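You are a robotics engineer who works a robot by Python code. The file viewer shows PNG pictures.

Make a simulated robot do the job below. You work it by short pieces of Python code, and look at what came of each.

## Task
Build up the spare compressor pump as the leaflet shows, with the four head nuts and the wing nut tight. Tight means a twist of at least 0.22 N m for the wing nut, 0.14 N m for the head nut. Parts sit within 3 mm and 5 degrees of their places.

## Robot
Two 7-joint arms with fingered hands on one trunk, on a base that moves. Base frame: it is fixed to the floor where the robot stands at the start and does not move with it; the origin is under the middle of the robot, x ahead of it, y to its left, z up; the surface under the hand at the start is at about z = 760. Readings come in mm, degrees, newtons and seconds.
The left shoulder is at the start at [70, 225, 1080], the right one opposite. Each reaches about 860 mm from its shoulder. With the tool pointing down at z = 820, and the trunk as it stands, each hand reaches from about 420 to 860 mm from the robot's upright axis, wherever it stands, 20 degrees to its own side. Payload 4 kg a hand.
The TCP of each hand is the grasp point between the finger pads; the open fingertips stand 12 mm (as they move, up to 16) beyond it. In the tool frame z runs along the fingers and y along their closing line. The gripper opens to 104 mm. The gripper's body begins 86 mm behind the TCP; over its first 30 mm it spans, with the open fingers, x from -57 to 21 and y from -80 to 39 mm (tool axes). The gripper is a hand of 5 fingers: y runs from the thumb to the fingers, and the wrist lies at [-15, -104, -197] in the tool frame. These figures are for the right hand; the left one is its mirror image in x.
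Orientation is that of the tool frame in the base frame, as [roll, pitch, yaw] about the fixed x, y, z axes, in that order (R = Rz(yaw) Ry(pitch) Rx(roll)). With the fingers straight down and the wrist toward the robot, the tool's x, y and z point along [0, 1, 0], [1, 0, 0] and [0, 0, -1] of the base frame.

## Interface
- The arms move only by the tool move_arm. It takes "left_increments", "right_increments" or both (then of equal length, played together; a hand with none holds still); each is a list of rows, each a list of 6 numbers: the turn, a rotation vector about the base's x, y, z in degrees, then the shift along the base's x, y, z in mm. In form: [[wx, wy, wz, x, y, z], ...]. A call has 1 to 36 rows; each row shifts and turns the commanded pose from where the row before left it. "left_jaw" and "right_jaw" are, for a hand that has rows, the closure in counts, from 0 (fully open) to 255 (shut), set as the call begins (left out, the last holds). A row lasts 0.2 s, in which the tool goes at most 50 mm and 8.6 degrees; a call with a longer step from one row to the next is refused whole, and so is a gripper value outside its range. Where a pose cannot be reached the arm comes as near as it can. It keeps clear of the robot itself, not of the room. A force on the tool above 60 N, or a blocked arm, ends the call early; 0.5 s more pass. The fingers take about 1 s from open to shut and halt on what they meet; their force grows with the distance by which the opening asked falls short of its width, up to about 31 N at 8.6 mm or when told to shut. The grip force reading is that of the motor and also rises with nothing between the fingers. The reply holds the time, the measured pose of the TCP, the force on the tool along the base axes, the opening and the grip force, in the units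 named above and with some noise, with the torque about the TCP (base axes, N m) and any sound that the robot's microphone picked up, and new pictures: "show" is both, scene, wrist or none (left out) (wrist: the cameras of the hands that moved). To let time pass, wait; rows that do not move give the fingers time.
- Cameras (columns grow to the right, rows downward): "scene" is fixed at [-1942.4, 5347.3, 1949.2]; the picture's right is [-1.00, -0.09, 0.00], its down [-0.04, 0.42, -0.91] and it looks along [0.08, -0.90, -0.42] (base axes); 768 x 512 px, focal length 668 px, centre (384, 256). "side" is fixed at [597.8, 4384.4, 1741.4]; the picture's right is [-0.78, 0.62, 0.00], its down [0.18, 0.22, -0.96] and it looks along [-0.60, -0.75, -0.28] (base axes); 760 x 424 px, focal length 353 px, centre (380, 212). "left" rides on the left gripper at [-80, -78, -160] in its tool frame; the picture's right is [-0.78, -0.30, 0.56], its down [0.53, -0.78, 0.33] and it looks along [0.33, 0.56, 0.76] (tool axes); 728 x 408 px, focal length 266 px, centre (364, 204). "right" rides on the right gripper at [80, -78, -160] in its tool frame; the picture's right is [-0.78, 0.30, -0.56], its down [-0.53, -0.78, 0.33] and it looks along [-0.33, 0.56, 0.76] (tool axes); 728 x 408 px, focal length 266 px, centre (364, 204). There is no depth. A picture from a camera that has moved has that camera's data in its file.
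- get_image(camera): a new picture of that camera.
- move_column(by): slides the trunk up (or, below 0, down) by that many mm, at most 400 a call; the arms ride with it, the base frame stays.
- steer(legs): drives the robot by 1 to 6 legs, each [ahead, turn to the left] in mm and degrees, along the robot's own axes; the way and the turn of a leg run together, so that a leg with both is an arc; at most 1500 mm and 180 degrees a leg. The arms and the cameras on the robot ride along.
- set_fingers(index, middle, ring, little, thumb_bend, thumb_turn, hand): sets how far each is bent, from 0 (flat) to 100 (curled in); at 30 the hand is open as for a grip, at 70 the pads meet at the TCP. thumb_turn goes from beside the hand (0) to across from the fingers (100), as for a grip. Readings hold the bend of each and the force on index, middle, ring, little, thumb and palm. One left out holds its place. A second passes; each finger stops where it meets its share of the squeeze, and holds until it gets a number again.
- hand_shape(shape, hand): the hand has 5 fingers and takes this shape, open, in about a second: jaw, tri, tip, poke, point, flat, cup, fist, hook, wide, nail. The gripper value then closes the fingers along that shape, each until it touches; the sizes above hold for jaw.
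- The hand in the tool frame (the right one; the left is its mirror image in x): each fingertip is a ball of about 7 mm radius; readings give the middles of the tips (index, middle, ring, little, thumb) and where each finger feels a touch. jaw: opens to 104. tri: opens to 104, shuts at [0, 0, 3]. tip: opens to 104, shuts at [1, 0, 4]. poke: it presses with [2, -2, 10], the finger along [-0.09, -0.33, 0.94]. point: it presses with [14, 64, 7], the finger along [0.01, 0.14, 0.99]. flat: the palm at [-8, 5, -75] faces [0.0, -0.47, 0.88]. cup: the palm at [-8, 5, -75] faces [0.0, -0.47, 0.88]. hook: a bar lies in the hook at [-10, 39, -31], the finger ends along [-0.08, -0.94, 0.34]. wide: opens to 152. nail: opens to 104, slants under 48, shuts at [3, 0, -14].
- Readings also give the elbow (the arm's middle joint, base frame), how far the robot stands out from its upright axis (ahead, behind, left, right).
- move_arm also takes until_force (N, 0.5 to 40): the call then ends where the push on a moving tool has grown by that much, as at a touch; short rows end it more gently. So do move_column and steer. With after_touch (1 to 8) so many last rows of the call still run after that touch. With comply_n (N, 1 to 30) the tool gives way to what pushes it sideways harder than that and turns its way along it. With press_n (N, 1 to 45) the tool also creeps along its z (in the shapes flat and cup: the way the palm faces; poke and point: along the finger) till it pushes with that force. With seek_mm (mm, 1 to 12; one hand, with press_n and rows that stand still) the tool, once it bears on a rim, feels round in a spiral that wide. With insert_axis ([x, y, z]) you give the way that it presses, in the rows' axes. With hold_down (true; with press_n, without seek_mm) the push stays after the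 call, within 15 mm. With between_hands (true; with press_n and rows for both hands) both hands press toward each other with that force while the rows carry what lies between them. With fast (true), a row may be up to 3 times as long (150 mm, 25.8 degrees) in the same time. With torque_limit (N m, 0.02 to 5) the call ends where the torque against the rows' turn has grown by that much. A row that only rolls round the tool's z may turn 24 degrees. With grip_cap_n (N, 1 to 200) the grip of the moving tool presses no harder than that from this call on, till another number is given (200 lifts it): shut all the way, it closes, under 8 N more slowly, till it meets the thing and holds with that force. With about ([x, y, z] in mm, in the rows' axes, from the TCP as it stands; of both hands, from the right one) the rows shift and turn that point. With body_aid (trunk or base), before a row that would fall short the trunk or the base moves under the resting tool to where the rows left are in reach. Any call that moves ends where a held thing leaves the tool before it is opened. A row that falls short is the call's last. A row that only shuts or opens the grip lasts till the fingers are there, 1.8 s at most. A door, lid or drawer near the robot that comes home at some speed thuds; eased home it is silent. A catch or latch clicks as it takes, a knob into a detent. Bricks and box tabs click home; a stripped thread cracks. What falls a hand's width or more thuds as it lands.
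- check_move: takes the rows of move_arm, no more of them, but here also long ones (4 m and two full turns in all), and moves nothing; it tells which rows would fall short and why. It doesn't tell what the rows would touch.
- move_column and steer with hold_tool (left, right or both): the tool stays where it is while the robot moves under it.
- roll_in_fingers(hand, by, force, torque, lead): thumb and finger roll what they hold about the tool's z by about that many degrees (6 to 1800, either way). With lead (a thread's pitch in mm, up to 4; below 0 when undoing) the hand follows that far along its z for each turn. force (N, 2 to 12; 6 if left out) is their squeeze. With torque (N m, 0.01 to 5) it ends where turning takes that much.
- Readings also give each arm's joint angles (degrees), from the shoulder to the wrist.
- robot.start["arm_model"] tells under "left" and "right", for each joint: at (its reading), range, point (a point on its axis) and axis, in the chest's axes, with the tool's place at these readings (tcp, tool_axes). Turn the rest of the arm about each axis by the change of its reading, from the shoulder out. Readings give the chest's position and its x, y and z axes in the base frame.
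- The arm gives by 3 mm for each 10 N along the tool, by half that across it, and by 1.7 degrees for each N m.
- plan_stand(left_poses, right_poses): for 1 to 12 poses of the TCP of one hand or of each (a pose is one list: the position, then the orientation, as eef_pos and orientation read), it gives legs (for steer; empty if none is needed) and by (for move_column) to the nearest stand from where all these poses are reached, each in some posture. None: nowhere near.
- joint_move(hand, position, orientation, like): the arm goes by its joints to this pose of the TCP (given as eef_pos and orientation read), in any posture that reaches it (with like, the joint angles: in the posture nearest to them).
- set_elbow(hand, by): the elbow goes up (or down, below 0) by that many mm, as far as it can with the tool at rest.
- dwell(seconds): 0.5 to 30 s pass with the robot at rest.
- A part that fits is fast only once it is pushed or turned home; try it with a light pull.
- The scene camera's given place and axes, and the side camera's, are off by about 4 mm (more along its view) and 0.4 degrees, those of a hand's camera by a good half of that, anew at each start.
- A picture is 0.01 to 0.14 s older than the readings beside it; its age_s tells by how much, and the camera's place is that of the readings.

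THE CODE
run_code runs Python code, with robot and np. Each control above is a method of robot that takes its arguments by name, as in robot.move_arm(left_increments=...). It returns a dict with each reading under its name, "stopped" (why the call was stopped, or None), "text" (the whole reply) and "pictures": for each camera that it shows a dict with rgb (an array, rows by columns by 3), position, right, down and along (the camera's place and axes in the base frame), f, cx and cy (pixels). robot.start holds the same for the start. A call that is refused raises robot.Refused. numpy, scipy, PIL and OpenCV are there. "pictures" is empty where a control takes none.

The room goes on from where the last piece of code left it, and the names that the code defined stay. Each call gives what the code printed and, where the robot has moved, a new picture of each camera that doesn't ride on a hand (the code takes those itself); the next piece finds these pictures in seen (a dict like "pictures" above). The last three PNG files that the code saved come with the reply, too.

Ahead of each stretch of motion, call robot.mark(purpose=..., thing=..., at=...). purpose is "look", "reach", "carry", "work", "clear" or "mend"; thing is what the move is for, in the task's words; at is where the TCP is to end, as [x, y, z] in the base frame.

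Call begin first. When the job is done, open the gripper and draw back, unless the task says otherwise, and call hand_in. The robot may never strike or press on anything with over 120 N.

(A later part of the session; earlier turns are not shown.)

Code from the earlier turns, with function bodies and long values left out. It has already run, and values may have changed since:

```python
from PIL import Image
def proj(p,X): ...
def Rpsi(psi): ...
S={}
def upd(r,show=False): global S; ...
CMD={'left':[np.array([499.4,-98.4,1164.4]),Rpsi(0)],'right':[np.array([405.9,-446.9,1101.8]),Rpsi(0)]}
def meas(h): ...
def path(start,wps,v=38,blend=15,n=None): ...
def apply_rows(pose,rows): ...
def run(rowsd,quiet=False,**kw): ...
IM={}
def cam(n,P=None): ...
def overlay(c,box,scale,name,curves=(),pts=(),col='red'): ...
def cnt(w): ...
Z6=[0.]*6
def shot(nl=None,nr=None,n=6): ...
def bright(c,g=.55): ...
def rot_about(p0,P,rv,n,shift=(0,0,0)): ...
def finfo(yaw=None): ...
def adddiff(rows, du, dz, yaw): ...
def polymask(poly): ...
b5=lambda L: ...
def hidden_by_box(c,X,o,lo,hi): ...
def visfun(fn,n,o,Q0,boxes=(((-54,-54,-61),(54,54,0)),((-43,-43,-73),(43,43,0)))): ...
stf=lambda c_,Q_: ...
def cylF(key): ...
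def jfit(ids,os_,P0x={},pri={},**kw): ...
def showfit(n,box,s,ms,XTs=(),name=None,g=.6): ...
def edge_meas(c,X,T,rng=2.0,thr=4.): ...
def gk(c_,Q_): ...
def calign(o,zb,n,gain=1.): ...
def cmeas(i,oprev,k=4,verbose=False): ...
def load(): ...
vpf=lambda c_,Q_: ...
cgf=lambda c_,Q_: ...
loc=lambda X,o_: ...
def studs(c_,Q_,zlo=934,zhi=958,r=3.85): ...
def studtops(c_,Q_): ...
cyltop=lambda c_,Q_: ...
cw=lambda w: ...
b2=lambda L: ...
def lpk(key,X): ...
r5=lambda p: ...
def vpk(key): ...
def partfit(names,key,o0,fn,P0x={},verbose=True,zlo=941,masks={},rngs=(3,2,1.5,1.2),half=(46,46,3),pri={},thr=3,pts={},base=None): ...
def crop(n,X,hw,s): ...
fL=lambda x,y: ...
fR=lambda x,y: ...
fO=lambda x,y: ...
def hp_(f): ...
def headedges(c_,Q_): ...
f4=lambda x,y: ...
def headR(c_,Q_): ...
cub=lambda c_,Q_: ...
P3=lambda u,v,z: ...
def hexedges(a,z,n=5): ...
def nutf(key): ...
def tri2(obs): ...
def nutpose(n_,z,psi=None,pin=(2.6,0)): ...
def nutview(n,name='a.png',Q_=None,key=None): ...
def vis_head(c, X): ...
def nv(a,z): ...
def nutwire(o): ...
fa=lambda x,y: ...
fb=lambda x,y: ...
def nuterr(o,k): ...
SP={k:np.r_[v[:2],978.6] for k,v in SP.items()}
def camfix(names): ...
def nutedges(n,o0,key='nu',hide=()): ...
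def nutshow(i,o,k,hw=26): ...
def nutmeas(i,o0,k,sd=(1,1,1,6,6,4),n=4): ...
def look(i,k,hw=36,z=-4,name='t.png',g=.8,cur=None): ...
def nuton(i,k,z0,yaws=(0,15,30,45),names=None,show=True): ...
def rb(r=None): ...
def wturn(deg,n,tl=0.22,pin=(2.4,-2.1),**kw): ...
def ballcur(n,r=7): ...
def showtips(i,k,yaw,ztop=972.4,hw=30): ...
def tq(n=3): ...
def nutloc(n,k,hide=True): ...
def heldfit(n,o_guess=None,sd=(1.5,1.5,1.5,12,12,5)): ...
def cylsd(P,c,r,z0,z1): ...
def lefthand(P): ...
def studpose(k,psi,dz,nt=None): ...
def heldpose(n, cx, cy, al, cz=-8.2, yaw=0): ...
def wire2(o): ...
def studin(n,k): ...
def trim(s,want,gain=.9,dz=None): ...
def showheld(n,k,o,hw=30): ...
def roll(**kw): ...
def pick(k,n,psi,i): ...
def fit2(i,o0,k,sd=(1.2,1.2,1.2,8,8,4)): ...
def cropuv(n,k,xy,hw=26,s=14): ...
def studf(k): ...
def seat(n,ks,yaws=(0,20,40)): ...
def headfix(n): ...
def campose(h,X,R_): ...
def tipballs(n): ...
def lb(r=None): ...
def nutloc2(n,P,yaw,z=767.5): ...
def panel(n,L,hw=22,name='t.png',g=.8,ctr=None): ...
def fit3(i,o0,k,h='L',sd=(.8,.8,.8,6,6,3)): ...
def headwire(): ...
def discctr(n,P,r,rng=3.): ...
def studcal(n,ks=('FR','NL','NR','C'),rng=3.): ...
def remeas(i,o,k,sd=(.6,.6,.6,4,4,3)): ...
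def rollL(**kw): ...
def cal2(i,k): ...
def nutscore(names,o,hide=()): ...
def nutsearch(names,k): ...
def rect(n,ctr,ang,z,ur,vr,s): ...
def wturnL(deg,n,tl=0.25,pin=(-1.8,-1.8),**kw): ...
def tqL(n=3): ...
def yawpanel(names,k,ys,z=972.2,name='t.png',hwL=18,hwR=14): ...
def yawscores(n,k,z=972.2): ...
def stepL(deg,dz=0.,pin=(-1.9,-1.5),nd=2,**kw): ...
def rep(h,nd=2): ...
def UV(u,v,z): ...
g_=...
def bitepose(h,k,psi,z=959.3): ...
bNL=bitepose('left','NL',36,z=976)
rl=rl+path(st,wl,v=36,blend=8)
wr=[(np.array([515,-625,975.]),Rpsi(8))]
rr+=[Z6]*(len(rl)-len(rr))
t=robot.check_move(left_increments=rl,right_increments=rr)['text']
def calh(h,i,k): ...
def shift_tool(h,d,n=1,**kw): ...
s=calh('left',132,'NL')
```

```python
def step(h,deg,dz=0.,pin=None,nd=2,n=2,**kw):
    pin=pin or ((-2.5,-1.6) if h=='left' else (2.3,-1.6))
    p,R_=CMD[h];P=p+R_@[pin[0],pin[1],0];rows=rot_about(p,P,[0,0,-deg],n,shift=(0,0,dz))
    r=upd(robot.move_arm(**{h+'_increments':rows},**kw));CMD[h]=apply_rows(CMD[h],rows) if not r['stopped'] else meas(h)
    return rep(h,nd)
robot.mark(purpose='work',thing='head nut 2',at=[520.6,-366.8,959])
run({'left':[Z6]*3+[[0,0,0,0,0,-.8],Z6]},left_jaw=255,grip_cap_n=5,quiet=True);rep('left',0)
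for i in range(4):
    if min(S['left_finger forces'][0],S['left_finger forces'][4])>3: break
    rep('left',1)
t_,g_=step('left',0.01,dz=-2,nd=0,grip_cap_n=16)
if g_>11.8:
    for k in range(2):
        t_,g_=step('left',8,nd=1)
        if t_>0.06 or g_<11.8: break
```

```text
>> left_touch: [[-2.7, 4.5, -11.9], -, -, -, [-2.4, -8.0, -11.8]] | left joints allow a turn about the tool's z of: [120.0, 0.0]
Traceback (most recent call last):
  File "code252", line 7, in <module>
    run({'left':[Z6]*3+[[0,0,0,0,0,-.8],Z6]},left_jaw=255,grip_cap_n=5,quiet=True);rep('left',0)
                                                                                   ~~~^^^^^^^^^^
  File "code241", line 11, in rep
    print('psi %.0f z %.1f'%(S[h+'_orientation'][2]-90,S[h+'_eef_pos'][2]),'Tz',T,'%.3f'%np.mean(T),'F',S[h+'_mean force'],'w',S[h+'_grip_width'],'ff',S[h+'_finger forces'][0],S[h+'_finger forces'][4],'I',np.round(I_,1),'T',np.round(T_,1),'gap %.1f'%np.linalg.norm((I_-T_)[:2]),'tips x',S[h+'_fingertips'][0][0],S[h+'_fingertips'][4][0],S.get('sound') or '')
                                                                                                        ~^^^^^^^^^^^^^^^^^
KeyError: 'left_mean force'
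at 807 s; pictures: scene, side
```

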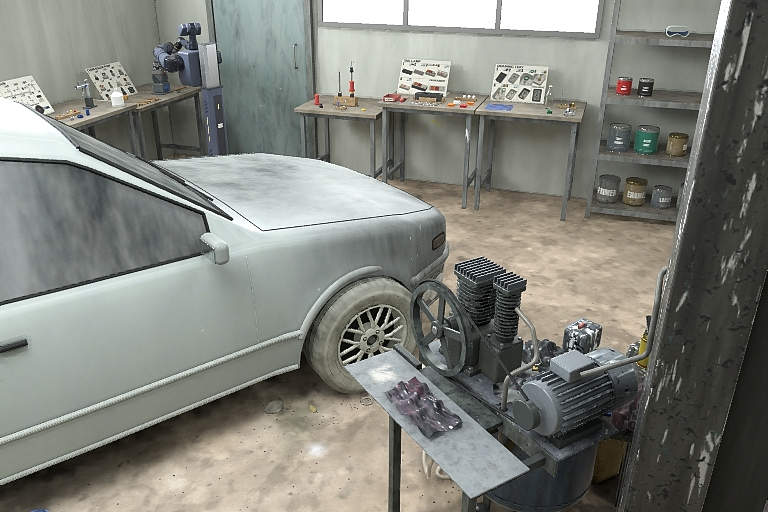

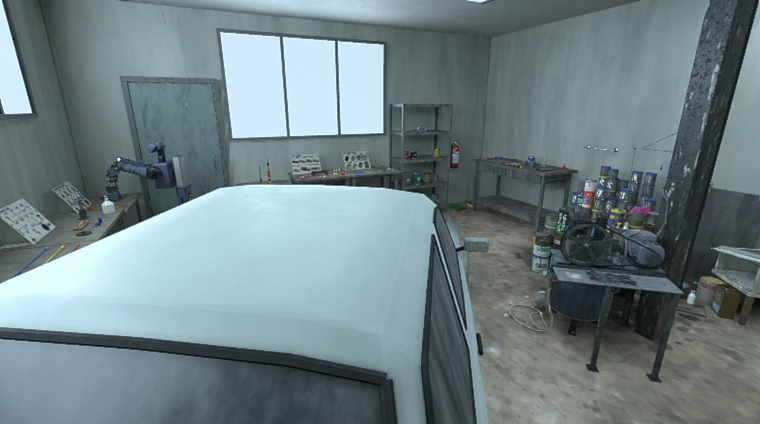

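```python
def rep(h,nd=2):
    L=[S]
    for i in range(nd): L.append(upd(robot.dwell(seconds=0.5)))
    T=[l[h+'_torque'][2] for l in L];tt=[l[h+'_touch'] for l in L if l.get(h+'_touch') and l[h+'_touch'][0] and l[h+'_touch'][4]]
    I_=np.mean([t[0] for t in tt],0) if tt else np.zeros(3);T_=np.mean([t[4] for t in tt],0) if tt else np.zeros(3)
    F=np.array(S.get(h+'_mean force') or S[h+'_contact_force'])
    print('psi %.0f z %.1f'%(S[h+'_orientation'][2]-90,S[h+'_eef_pos'][2]),'Tz',T,'%.3f'%np.mean(T),'Ftool',np.round(F@meas(h)[1],1),'w',S[h+'_grip_width'],'ff',S[h+'_finger forces'][0],S[h+'_finger forces'][4],'I',np.round(I_,1),'T',np.round(T_,1),'gap %.1f'%np.linalg.norm((I_-T_)[:2]),'tips x',S[h+'_fingertips'][0][0],S[h+'_fingertips'][4][0],S.get('sound') or '')
    return np.mean(T),np.linalg.norm((I_-T_)[:2])
rep('left',0)
t_,g_=step('left',6,dz=-1,nd=1,grip_cap_n=14)
for k in range(2):
    if t_>0.06 or g_<11.8: break
    t_,g_=step('left',8,nd=1)
```

```text
psi 37 z 960.5 Tz [0.02] 0.020 Ftool [-0.2  0.2 -2.8] w 8.6 ff 4.9 4.9 I [ -2.7   4.5 -11.9] T [ -2.4  -8.  -11.8] gap 12.5 tips x -4.1 -2.8 
psi 31 z 960.1 Tz [0.06, -0.03] 0.015 Ftool [ 1.3 -1.  -4.2] w 8.0 ff 13.0 14.6 I [ -0.9   5.2 -10.2] T [ -0.8  -8.  -10.3] gap 13.3 tips x -2.5 -2.8 
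psi 23 z 958.8 Tz [0.0, 0.03] 0.015 Ftool [ 2.9 -0.5 -4.9] w 8.0 ff 13.1 14.0 I [ -2.    5.  -10.1] T [ -0.8  -7.6 -10.3] gap 12.6 tips x -2.5 -2.8 
psi 14 z 958.8 Tz [-0.01, -0.02] -0.015 Ftool [ 2.5  0.7 -4.1] w 8.0 ff 13.3 13.2 I [-1.9  4.8 -9.9] T [ -1.5  -8.  -10.4] gap 12.9 tips x -3.0 -2.8
at 810 s; pictures: scene, side
```

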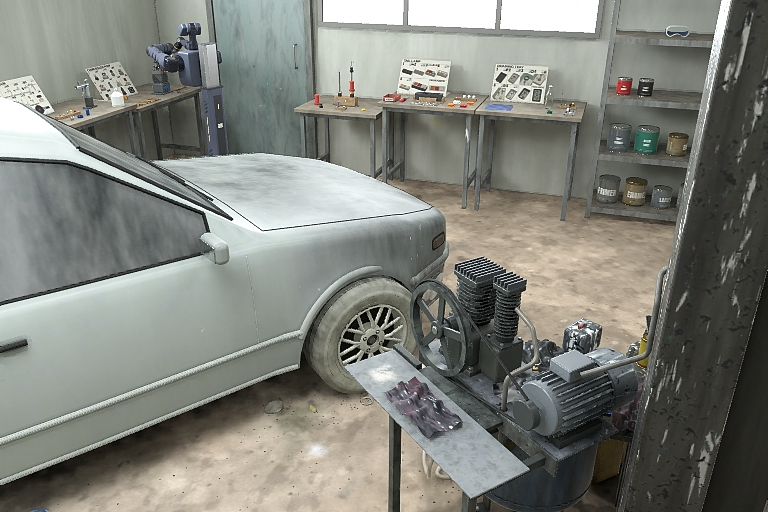

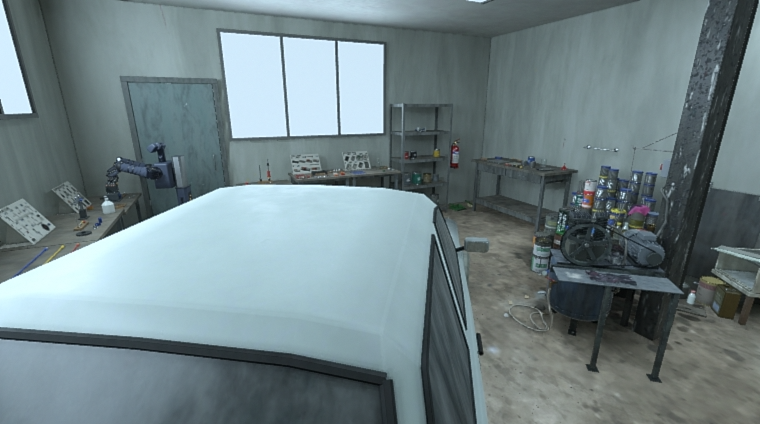

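```python
shift_tool('left',[0.6,0,-1.3]);rep('left',0)
r=rollL(by=400,force=10)
s=calh('left',133,'NL');nutsearch(['L133'],'NL');yawscores('L133','NL')
yawpanel(['L133'],'NL',(0,20,40),z=972.)
```

```text
>> left_touch: [[-2.0, 4.8, -10.3], -, -, -, [-0.8, -7.9, -9.7]] | left joints allow a turn about the tool's z of: [90.0, -20.0]
psi 14 z 958.8 Tz [0.01] 0.010 Ftool [ 2.2 -0.1 -2.4] w 7.8 ff 12.8 12.8 I [ -2.    4.8 -10.3] T [-0.8 -7.9 -9.7] gap 12.8 tips x -3.0 -2.8 
STOPPED: it turns too hard, or the strokes slip, at about 0.22 N m
t 823.5 pos [521.3, -366.8, 958.2] yaw [179.9, -0.2, 104.6] F [0.1, 0.3, 0.3] T [-0.04, -0.02, 0.0] w 14.6 gf 0.1 [0.1, 0.0, 0.0, 0.0, 0.0, 0.0] 
   tips [-8.0, 15.0, -14.3] [3.0, -14.3, -14.5] touch None
['fingers rolled: 240.0', 'strokes: 6', 'stopped: it turns too hard, or the strokes slip, at about 0.22 N m']
[-0.1  0.6  0.5  0.  -3.  -1.8] L133 stud top in tool [ -2.1  -0.7 -19. ] cam corr [-1.  -0.8  1.1  0.1 -0.1  0. ]
NL ['L133'] [ 18.9 973.5  36. ]
L133 NL best 18 [11.0, 11.1, 11.5, 12.0, 12.4, 12.6, 12.7, 12.5, 11.3, 12.0, 11.7, 12.1, 12.5, 10.5, 10.4, 10.5, 10.9, 10.6, 10.5, 10.8]
at 823 s; pictures: scene, side, t.png
```

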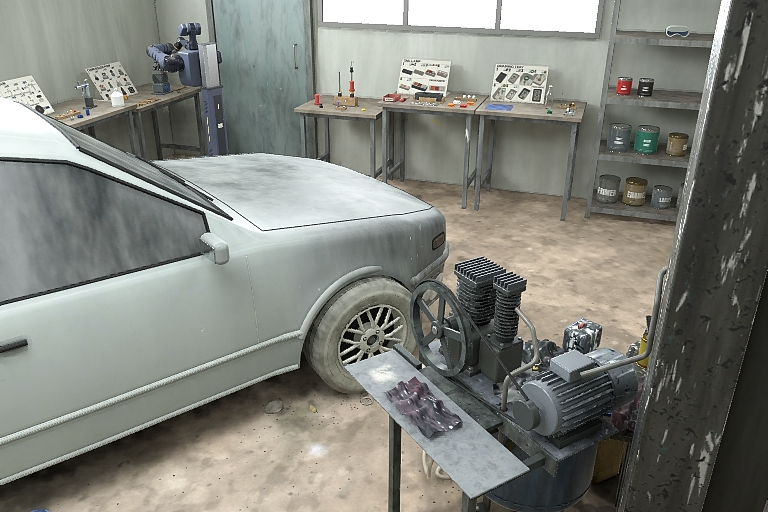

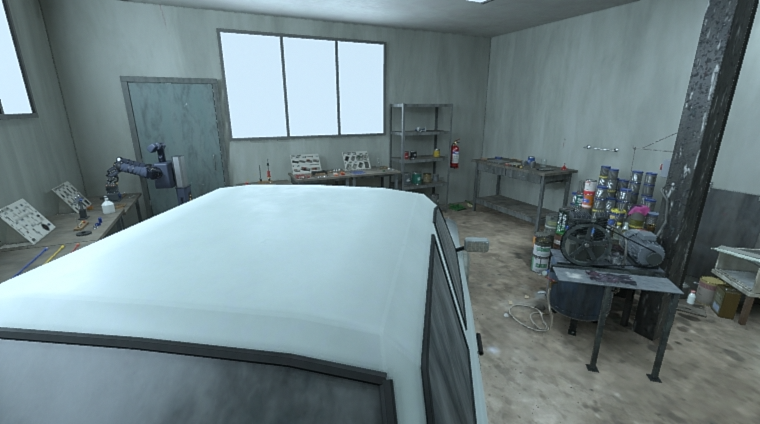

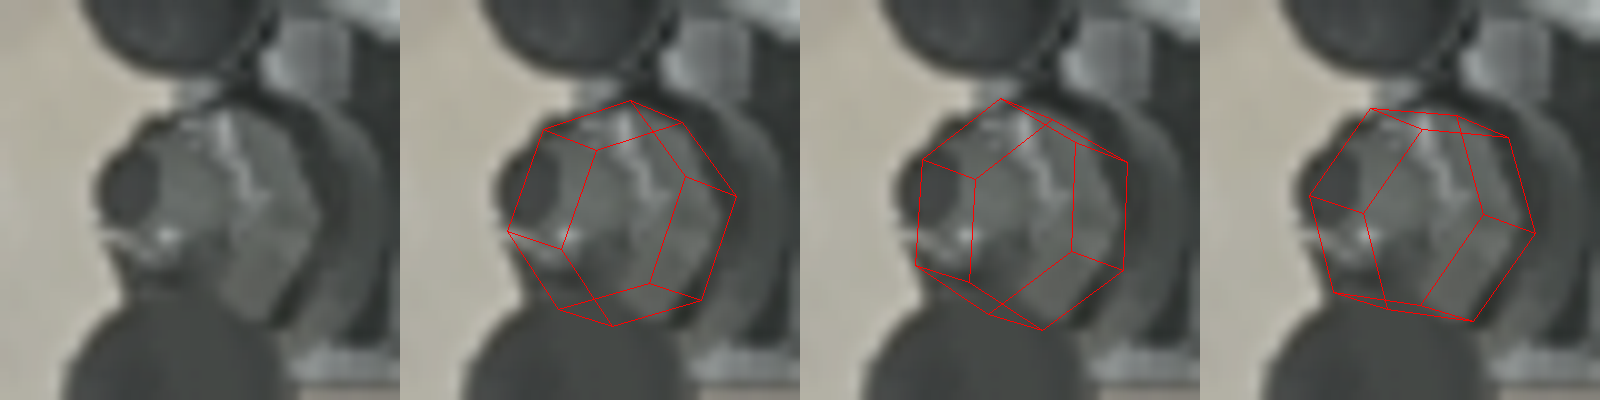

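```python
IM['L133']['d']=np.array([0,-1.,0,0,0,0]);studcal('L133',ks=('FR','NR','FL','C'),rng=2.6);studin('L133','NL')
c=cam('L133');overlay(bright(c,.8),(340,120,560,330),5,'a.png',headwire())
nutsearch(['L133'],'NL');yawscores('L133','NL',972.)
yawpanel(['L133'],'NL',(54,48,42),z=972.)
```

```text
FR [13.4  0.6 -1.2] NR [18.   0.  -1.6] FL [3.8 2.2 0.4] C [ 4.2 -0.2 -2.6] 
 L133 [-0.5 -0.6 -0.4  0.1 -0.5  0. ] res [-0.2  0.   0.1  0.  -1.7 -1.3  0.3  0.3]
L133 stud top in tool [ -2.2  -1.2 -20.5] cam corr [-0.5 -0.6 -0.4  0.1 -0.5  0. ]
NL ['L133'] [ 18.6 972.7  36. ]
L133 NL best 36 [15.0, 15.1, 15.7, 14.7, 14.1, 13.7, 13.6, 13.0, 13.5, 13.9, 14.7, 15.7, 16.6, 14.9, 14.7, 14.0, 13.9, 14.6, 14.9, 14.4]
at 823 s; pictures: a.png, t.png
```

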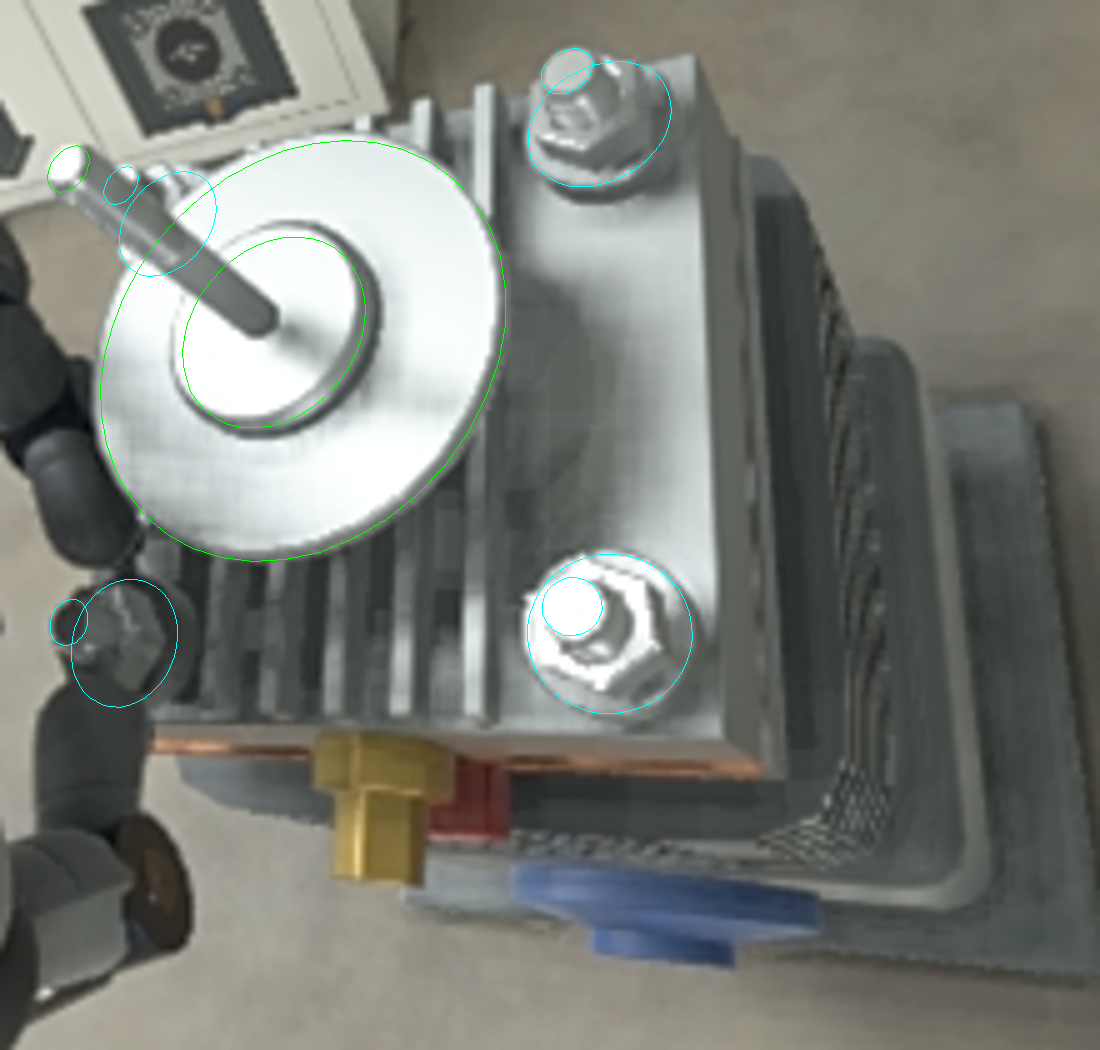

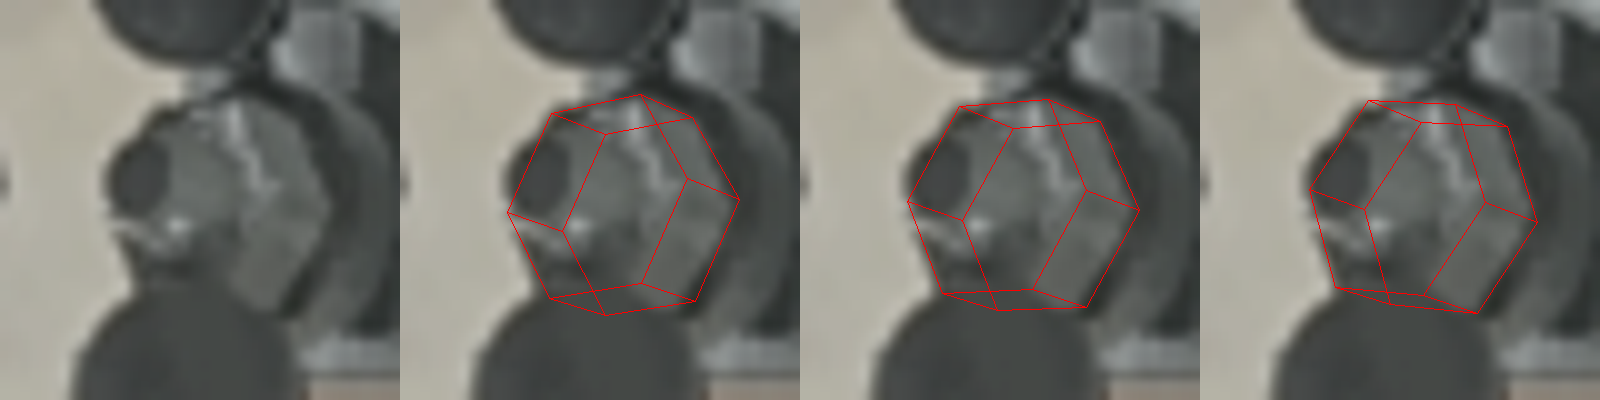

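```python
p,R_=CMD['left'];P=p+R_@[-2.2,-1.2,0]
run({'left':rot_about(p,P,[0,0,37.5-(S['left_orientation'][2]-90)],4,shift=(0,0,1.0))},left_jaw=cnt(15),quiet=True);rep('left',0)
s=calh('left',134,'NL')
yawpanel(['L132','L134'],'NL',(54,48,42),z=972.)
```

```text
>> left joints allow a turn about the tool's z of: [120.0, 0.0]
psi 38 z 957.4 Tz [-0.03] -0.030 Ftool [-1.1 -2.7 -1.3] w 15.8 ff 0.1 0.1 I [0. 0. 0.] T [0. 0. 0.] gap 0.0 tips x -3.0 -2.4 
[-0.  -0.1 -0.   0.  -0.   0.1] L134 stud top in tool [ -2.7  -1.8 -20.4] cam corr [-0.1 -0.6  0.3 -0.  -0.   0. ]
at 825 s; pictures: scene, side, t.png
```

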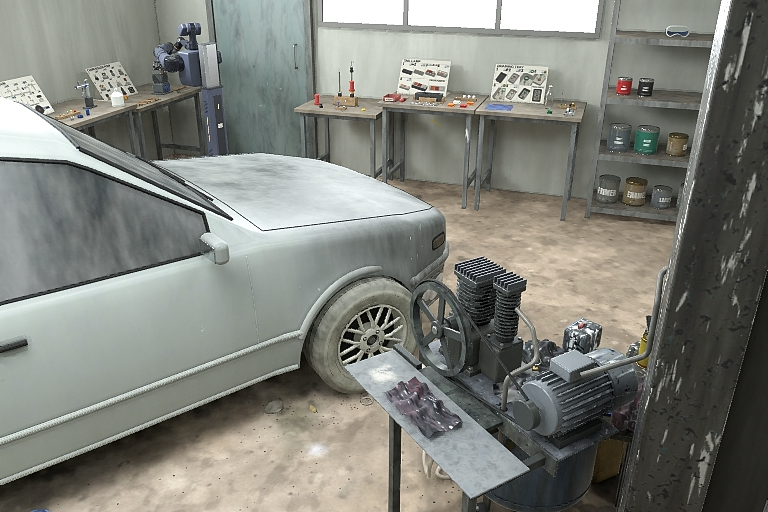

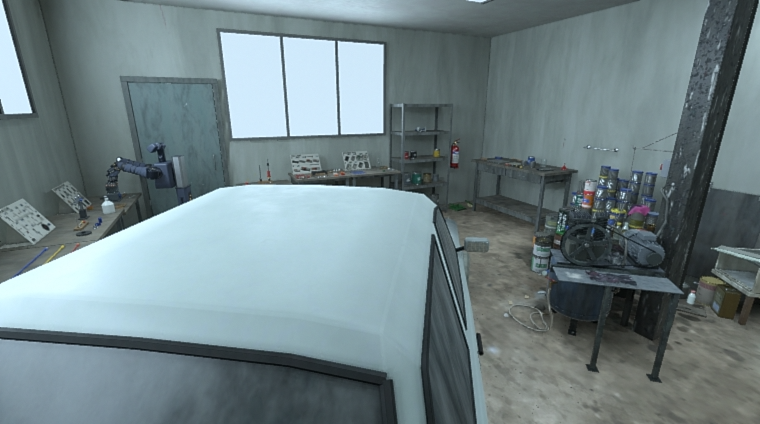

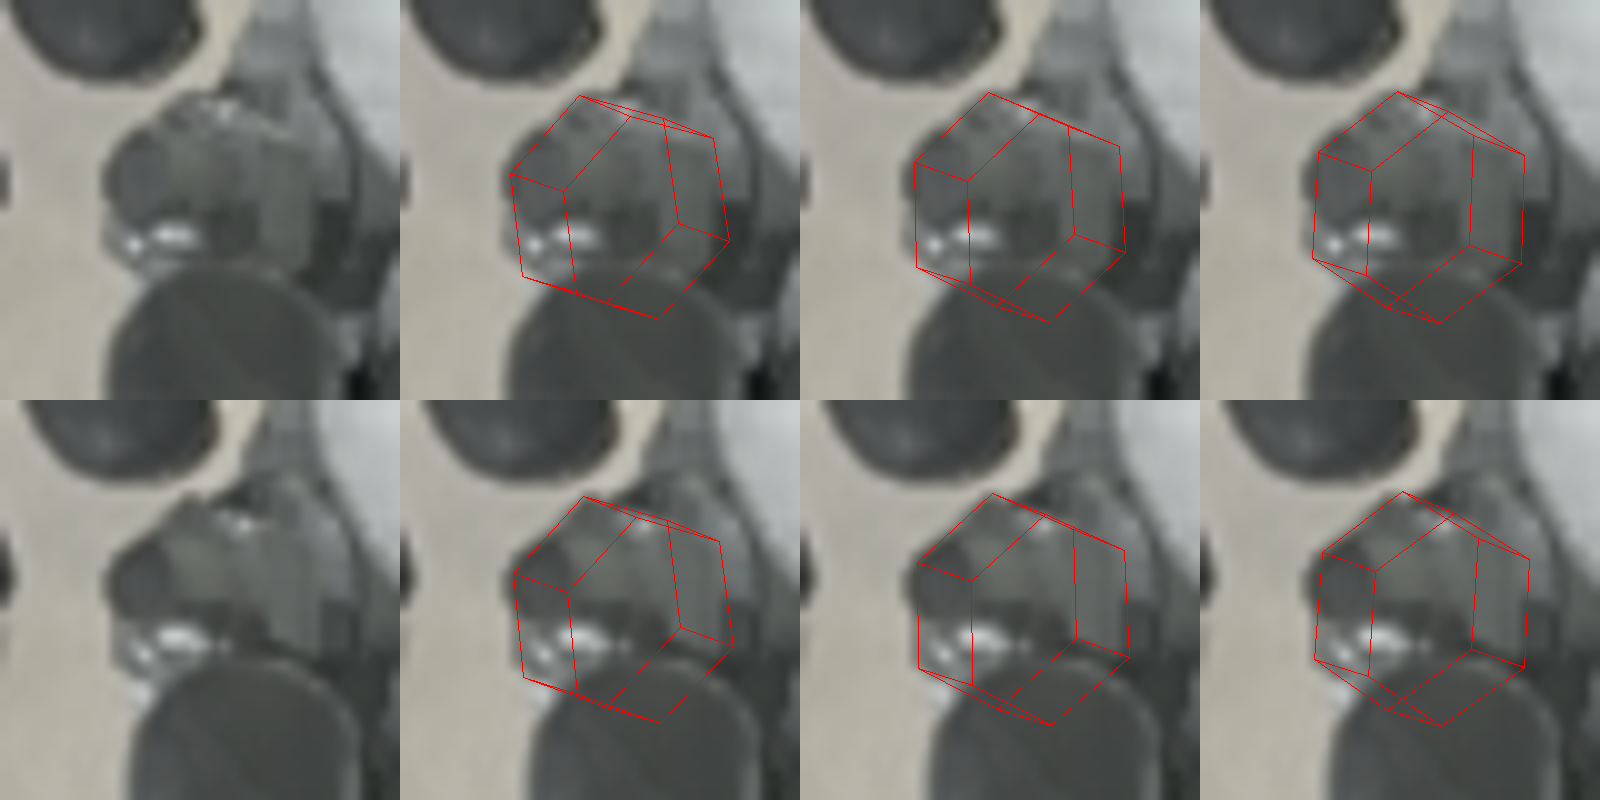

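```python
def pinch(h,cap=5):
    run({h:[Z6]*5},quiet=True,**{h+'_jaw':255},grip_cap_n=cap)
    for i in range(5):
        if min(S[h+'_finger forces'][0],S[h+'_finger forces'][4])>2.5: break
        upd(robot.dwell(seconds=0.5))
    return rep(h,0)
t_,g_=pinch('left')
if g_>12:
    t_,g_=step('left',1,dz=-1,nd=1,grip_cap_n=16)
if g_>12:
    t_,g_=step('left',2,dz=-1,nd=2,grip_cap_n=26)
```

```text
>> left_mean force: [-0.82, -0.13, 1.15] | left_touch: [[-3.6, 4.9, -12.5], -, -, -, [-0.7, -7.7, -8.9]] | right_mean force: [0.19, -0.1, 0.09] | left joints allow a turn about the tool's z of: [120.0, 0.0]
psi 38 z 958.9 Tz [0.03] 0.030 Ftool [ 0.4 -0.7 -1.1] w 8.8 ff 4.5 5.9 I [ -3.6   4.9 -12.5] T [-0.7 -7.7 -8.9] gap 12.9 tips x -3.7 -1.7 
psi 37 z 958.9 Tz [0.01, 0.02] 0.015 Ftool [ 1.5 -1.7 -2.6] w 8.3 ff 12.9 14.8 I [-1.8  5.1 -9.6] T [-0.6 -7.6 -8.8] gap 12.7 tips x -3.7 -3.3 
psi 35 z 959.1 Tz [-0.02, -0.04, -0.03] -0.030 Ftool [ 0.4 -1.7 -4.7] w 7.0 ff 21.8 23.9 I [-1.4  5.2 -8.8] T [-0.7 -8.3 -7.7] gap 13.6 tips x -3.7 -2.5
at 830 s; pictures: scene, side
```

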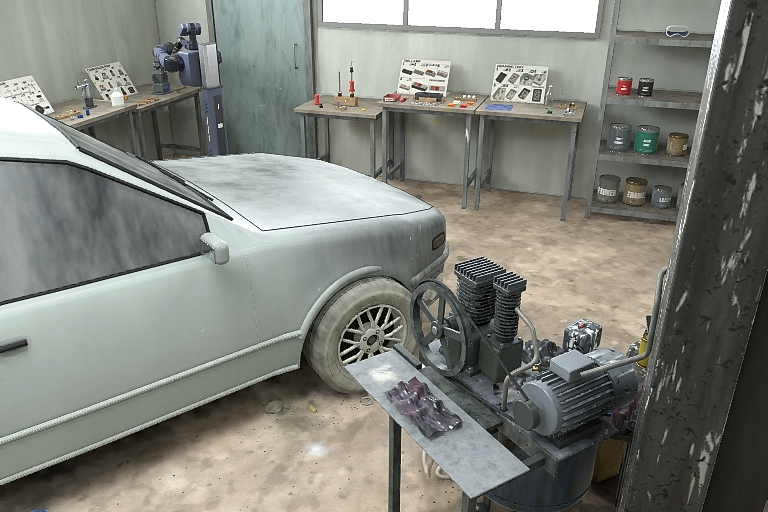

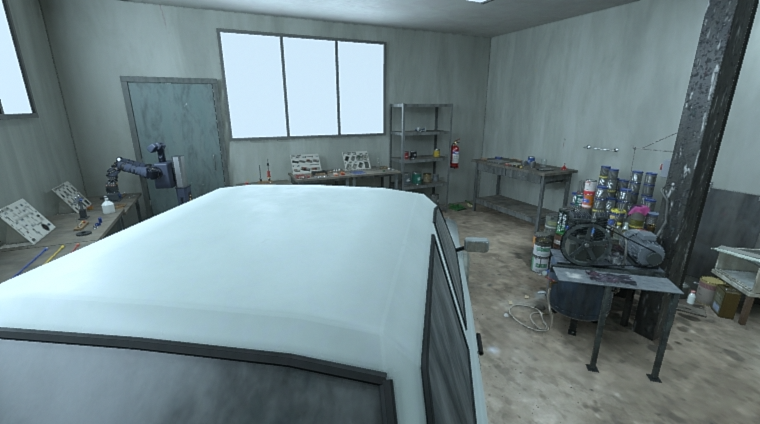

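```python
for k in range(4):
    t_,g_=step('left',10,nd=1,n=3)
    if t_>0.07 or g_<11.8: break
```

```text
psi 25 z 958.9 Tz [0.01, 0.05] 0.030 Ftool [ 0.3 -1.3 -4.2] w 6.9 ff 21.9 23.4 I [-1.8  4.9 -9.1] T [-1.4 -8.1 -8.6] gap 13.1 tips x -3.7 -3.5 
psi 15 z 958.9 Tz [0.04, 0.0] 0.020 Ftool [ 0.3 -1.  -6.6] w 7.0 ff 22.2 24.2 I [-1.8  4.6 -9. ] T [-1.  -7.7 -7.6] gap 12.4 tips x -3.7 -3.5 
psi 5 z 959.1 Tz [0.01, 0.01] 0.010 Ftool [ 0.2 -0.  -4.1] w 6.9 ff 22.1 22.7 I [-1.8  4.2 -9. ] T [-0.5 -7.9 -8.1] gap 12.2 tips x -3.7 -3.5 
psi -5 z 958.0 Tz [-0.04, 0.01] -0.015 Ftool [ 2.2 -0.2 -4.5] w 6.9 ff 21.8 22.8 I [-1.4  5.1 -9. ] T [-1.2 -8.1 -7.6] gap 13.2 tips x -3.7 -3.5
at 835 s; pictures: scene, side
```

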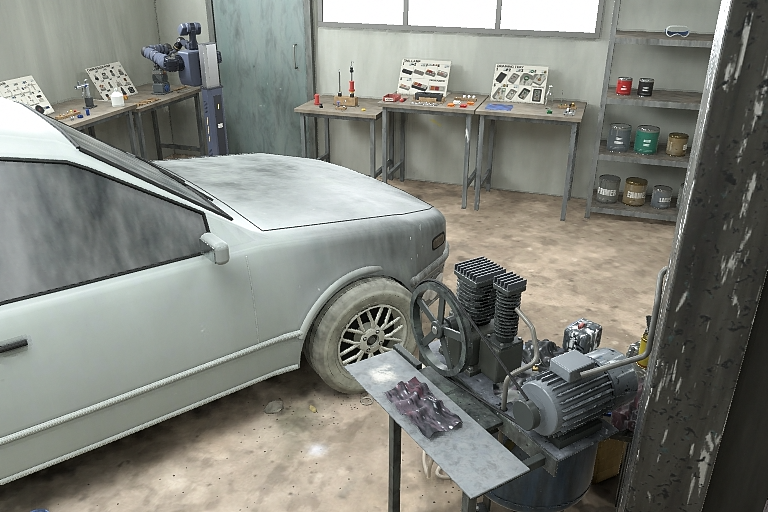

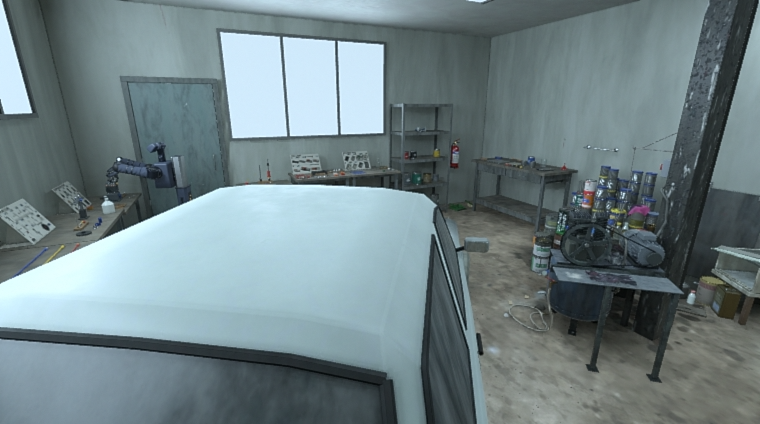

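```python
def psi_(h): return S[h+'_orientation'][2]-90 if S[h+'_orientation'][2]>-60 else S[h+'_orientation'][2]+270
def cpsi(h):
    y=CMD[h][1][:,1];return np.degrees(np.arctan2(y[1],y[0]))
def reopen(h,psi,up=2.,pin=None):
    pin=pin or ((-2.5,-1.6) if h=='left' else (2.3,-1.6))
    p,R_=CMD[h];P=p+R_@[pin[0],pin[1],0];d=psi-cpsi(h)
    rows=[[0,0,0,0,0,up*.5],[0,0,0,0,0,up*.5]]+rot_about(p,P,[0,0,d],max(2,int(np.ceil(abs(d)/11))))
    r=upd(robot.move_arm(**{h+'_increments':rows,h+'_jaw':cnt(14.5)}));CMD[h]=apply_rows(CMD[h],rows)
def stroke(h,psi_end,dz=-2.,cap=14,tl=0.1,pin=None):
    pin=pin or ((-2.5,-1.6) if h=='left' else (2.3,-1.6))
    p,R_=CMD[h];P=p+R_@[pin[0],pin[1],0];d=psi_end-cpsi(h)
    rows=[Z6]*3+[[0,0,0,0,0,dz]]
    upd(robot.move_arm(**{h+'_increments':rows,h+'_jaw':255},grip_cap_n=cap));CMD[h]=apply_rows(CMD[h],rows);t_,g_=rep(h,0)
    if g_<11.8 or abs(t_)>0.09: return t_,g_
    rows=rot_about(p,P,[0,0,d],int(np.ceil(abs(d)/5)))
    r=upd(robot.move_arm(**{h+'_increments':rows},torque_limit=tl))
    if r['stopped']: CMD[h]=meas(h)
    else: CMD[h]=apply_rows(CMD[h],rows)
    return rep(h,1)
reopen('left',37.5,up=2.5);rep('left',0);s=calh('left',135,'NL');yawscores('L135','NL',971.6)
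yawpanel(['L134','L135'],'NL',(60,54,48),z=971.6)
```

```text
psi 38 z 958.1 Tz [0.03] 0.030 Ftool [ 0.1 -0.1  0.1] w 14.7 ff 0.1 0.7 I [0. 0. 0.] T [0. 0. 0.] gap 0.0 tips x -3.0 -2.6 
[-0.1 -0.1  0.1  0.1  0.   0.1] L135 stud top in tool [ -2.7  -0.9 -19.6] cam corr [-0.5 -0.7  0.5 -0.  -0.   0.1]
L135 NL best 24 [8.8, 8.6, 7.2, 8.2, 8.8, 7.9, 7.9, 8.4, 9.7, 9.5, 9.0, 8.8, 8.3, 8.2, 7.8, 5.9, 6.8, 7.4, 8.0, 8.0]
at 837 s; pictures: scene, side, t.png
```

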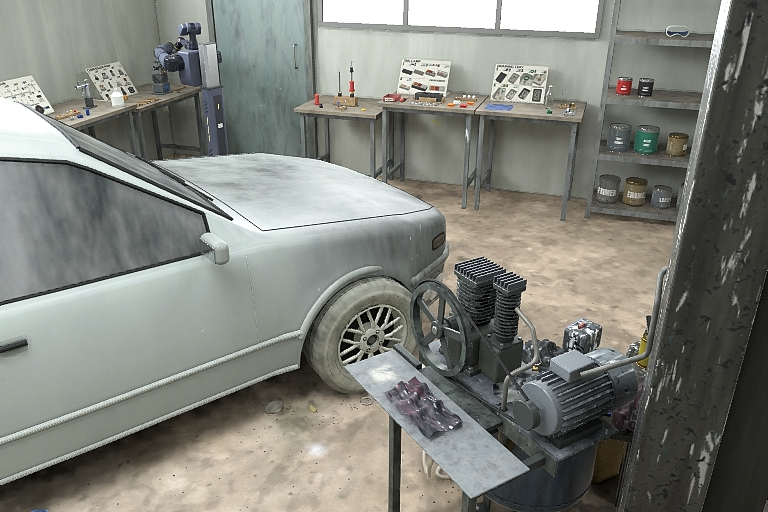

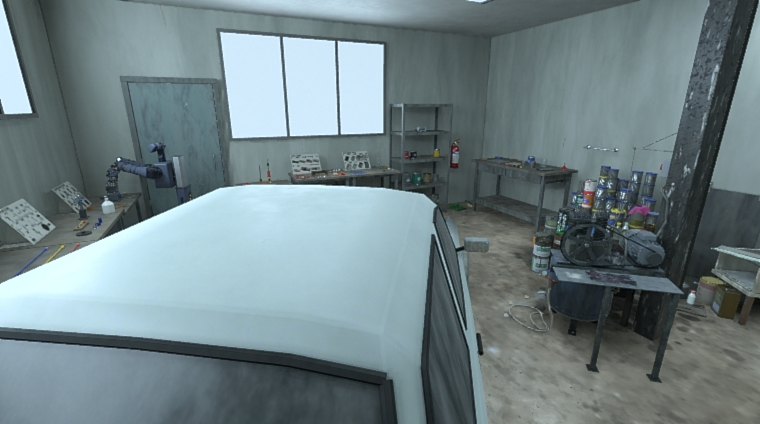

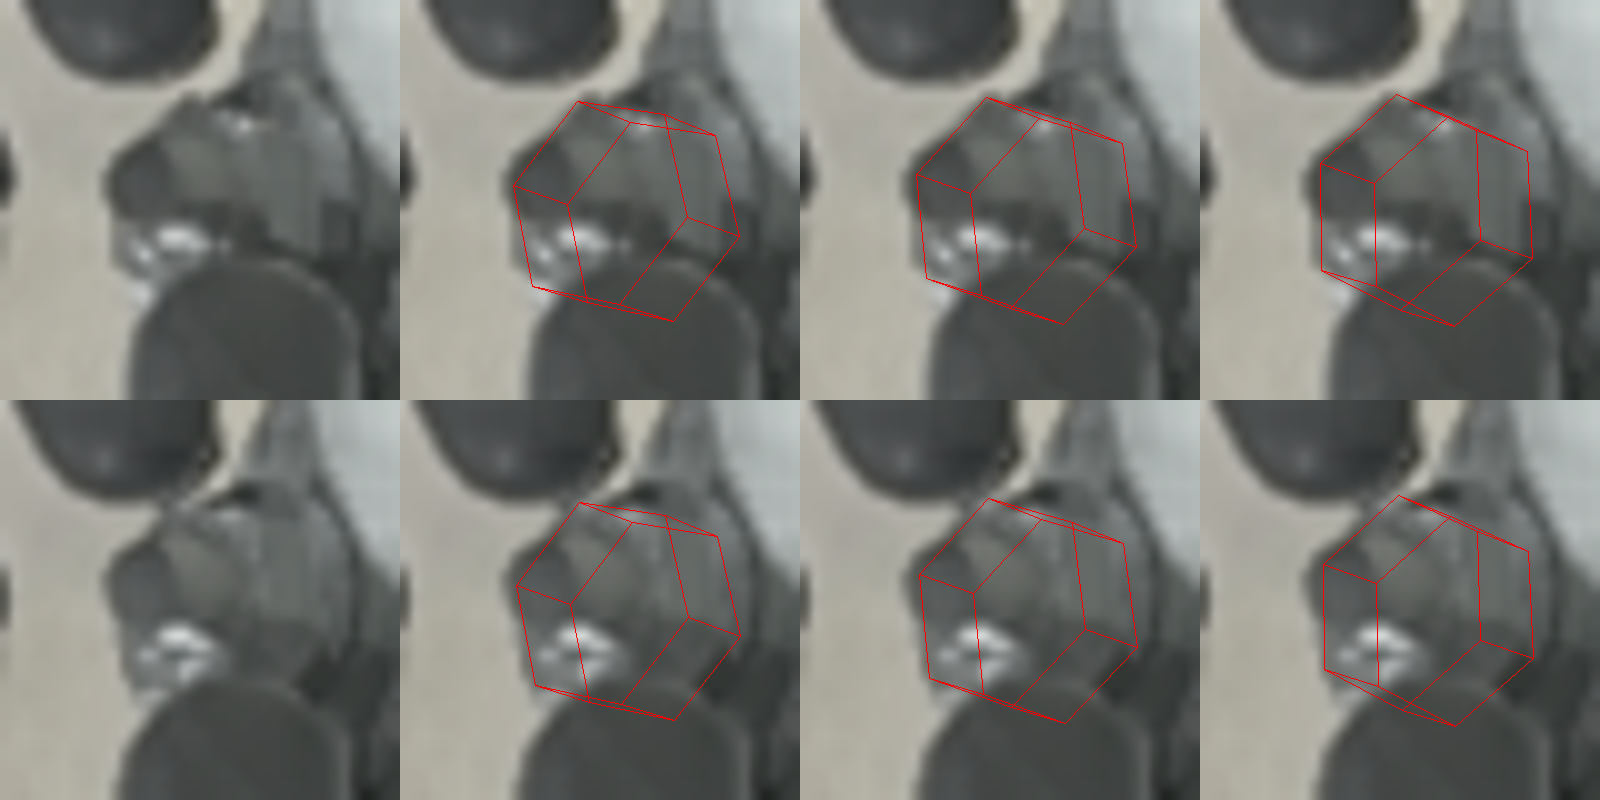

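```python
t_,g_=stroke('left',18,dz=0.6,cap=12)
if t_<0.06 and g_>11.8:
    s=calh('left',136,'NL')
    r=rollL(by=400,force=12)
    s=calh('left',137,'NL');yawscores('L137','NL',971.6)
    yawpanel(['L136','L137'],'NL',(0,20,40),z=971.6)
```

```text
psi 38 z 959.2 Tz [0.01] 0.010 Ftool [ 2.9 -1.9  0.4] w 8.7 ff 8.6 10.0 I [-5.3  6.2 -8.8] T [-2.6 -8.9 -9.4] gap 15.3 tips x -3.3 -1.1 
psi 18 z 959.2 Tz [-0.01, -0.01] -0.010 Ftool [ 3.8 -1.5 -0.3] w 8.4 ff 8.7 10.4 I [-4.8  6.2 -9.3] T [-3.  -9.1 -9.1] gap 15.5 tips x -2.5 -1.1 
[-0.4 -0.1  0.4  0.1 -0.1  0. ] L136 stud top in tool [ -3.4  -1.  -18.9] cam corr [-0.7 -1.8  0.4 -0.  -0.1  0.1]
t 864.7 pos [520.8, -366.7, 959.0] yaw [180.0, -0.2, 108.2] F [0.7, -0.7, 0.6] T [0.0, 0.02, 0.01] w 16.3 gf 0.1 [0.0, 0.0, 0.0, 0.0, 0.0, 0.0] 
   tips [-6.3, 14.8, -13.7] [0.1, -16.7, -14.7] touch None
['fingers rolled: 379.0', 'strokes: 12']
[-1.  -0.1  0.   0.6  3.7 -1.3] L137 stud top in tool [ -1.7  -1.8 -19.2] cam corr [ 0.  -1.1  0.6 -0.  -0.  -0.1]
L137 NL best 12 [14.3, 14.8, 14.8, 15.0, 15.1, 14.0, 13.8, 14.4, 14.7, 14.1, 14.1, 13.3, 13.5, 13.9, 14.2, 14.3, 14.1, 13.8, 14.0, 13.7]
at 865 s; pictures: scene, side, t.png
```

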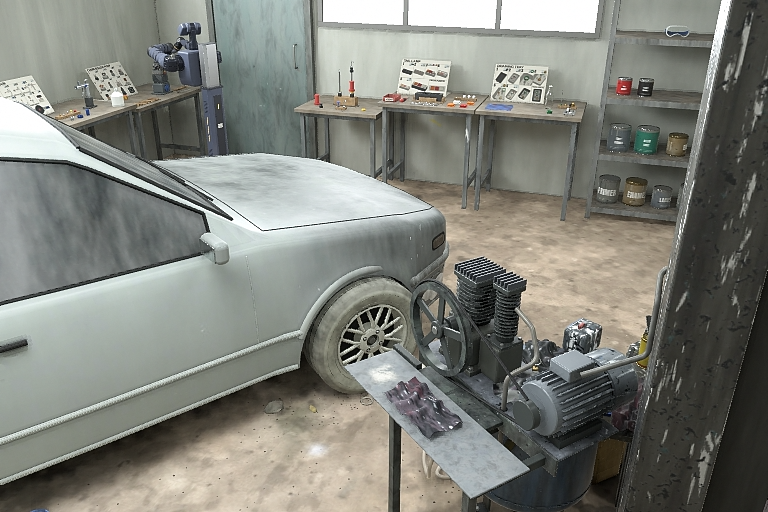

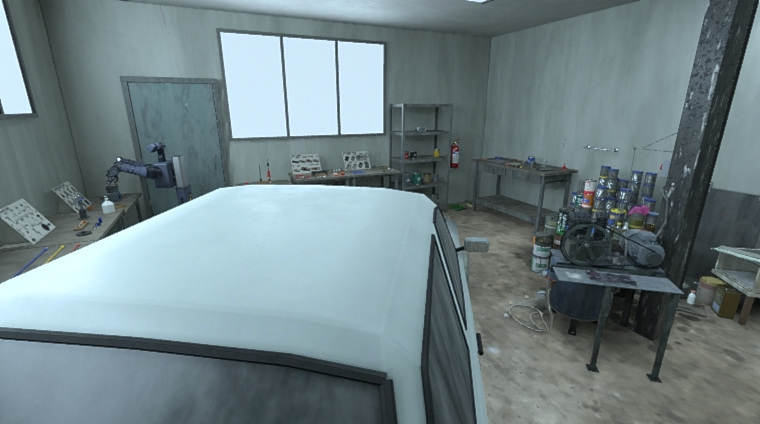

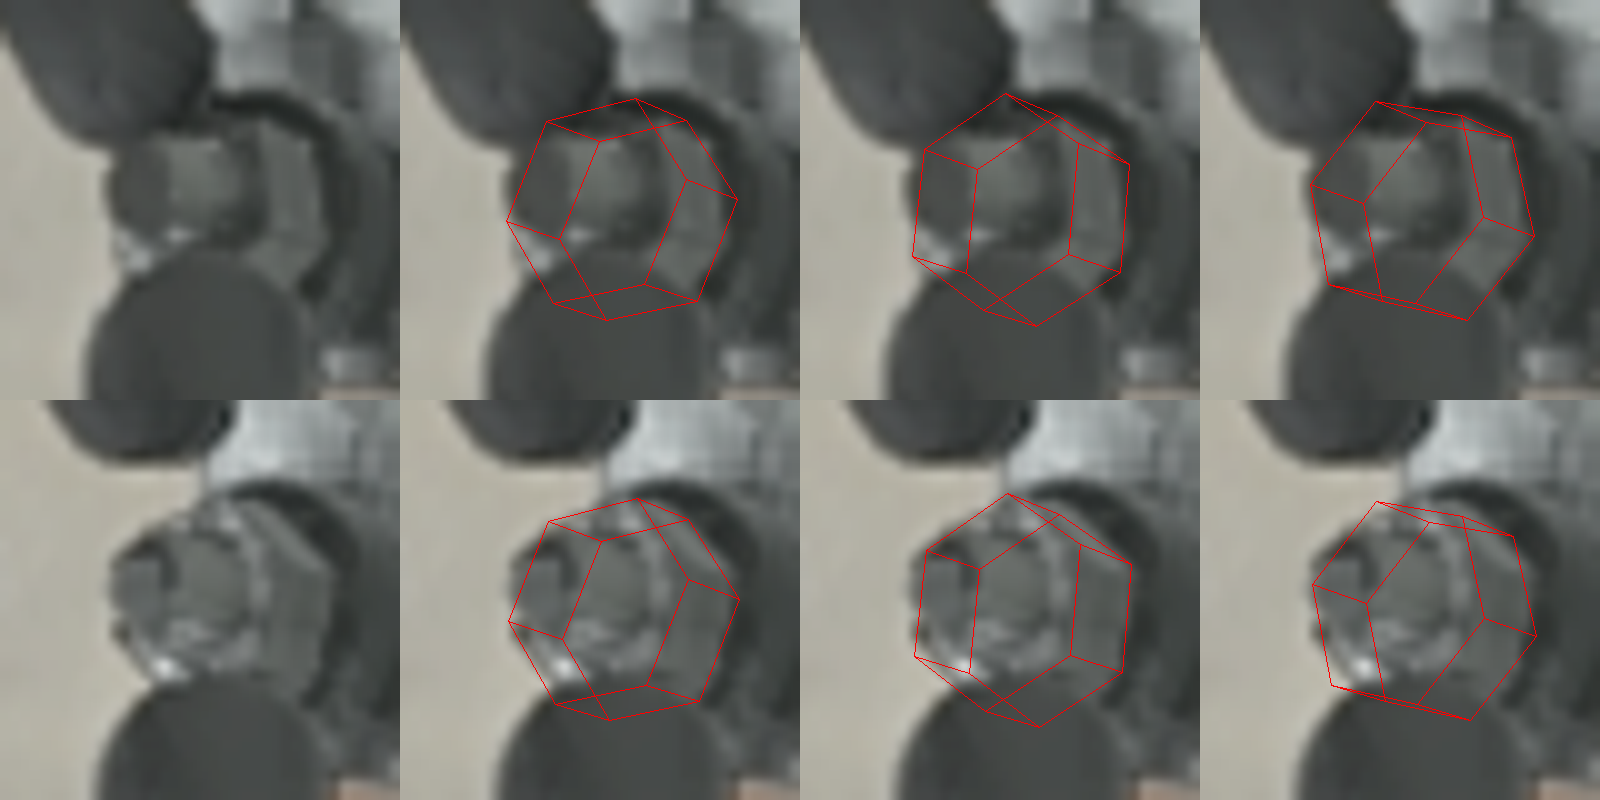

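```python
shift_tool('left',[0.8,0,0.3],left_jaw=cnt(13))
t_,g_=pinch('left')
if g_>12: t_,g_=step('left',3,dz=-1.2,nd=1,grip_cap_n=18)
if g_>12: t_,g_=step('left',5,dz=-1,nd=2,grip_cap_n=28)
if g_>12 and t_<0.17: t_,g_=step('left',5,nd=2)
```

```text
>> left_touch: [-, -, -, -, [-3.2, -7.9, -12.3]] | left joints allow a turn about the tool's z of: [100.0, -20.0]
  >> left_mean force: [-0.03, 0.39, 0.61] | left_touch: [[-2.1, 5.0, -9.2], -, -, -, [-3.9, -8.4, -10.8]] | right_mean force: [-0.05, 0.02, -0.03] | left joints allow a turn about the tool's z of: [100.0, -20.0]
psi 18 z 959.4 Tz [0.01] 0.010 Ftool [ 0.4  0.1 -0.6] w 7.7 ff 5.2 4.5 I [-2.1  5.  -9.2] T [ -3.9  -8.4 -10.8] gap 13.5 tips x -3.2 -1.8 
psi 15 z 959.4 Tz [0.04, 0.02] 0.030 Ftool [ 0.6  0.8 -2.7] w 6.9 ff 16.5 16.0 I [-1.2  4.6 -8.1] T [ -1.7  -8.6 -10.1] gap 13.1 tips x -3.2 -2.9 
psi 10 z 959.6 Tz [0.02, 0.05, 0.03] 0.033 Ftool [ 1.8  0.4 -5. ] w 6.5 ff 25.1 24.7 I [-1.   4.8 -7.4] T [-0.6 -7.8 -8.9] gap 12.6 tips x -3.2 -3.4 
psi 5 z 960.0 Tz [0.07, 0.1, 0.09] 0.087 Ftool [ 2.8  0.3 -6.5] w 6.1 ff 25.8 25.0 I [-1.2  5.  -7.1] T [-2.2 -8.1 -7.8] gap 13.1 tips x -3.2 -3.4
at 872 s; pictures: scene, side
```

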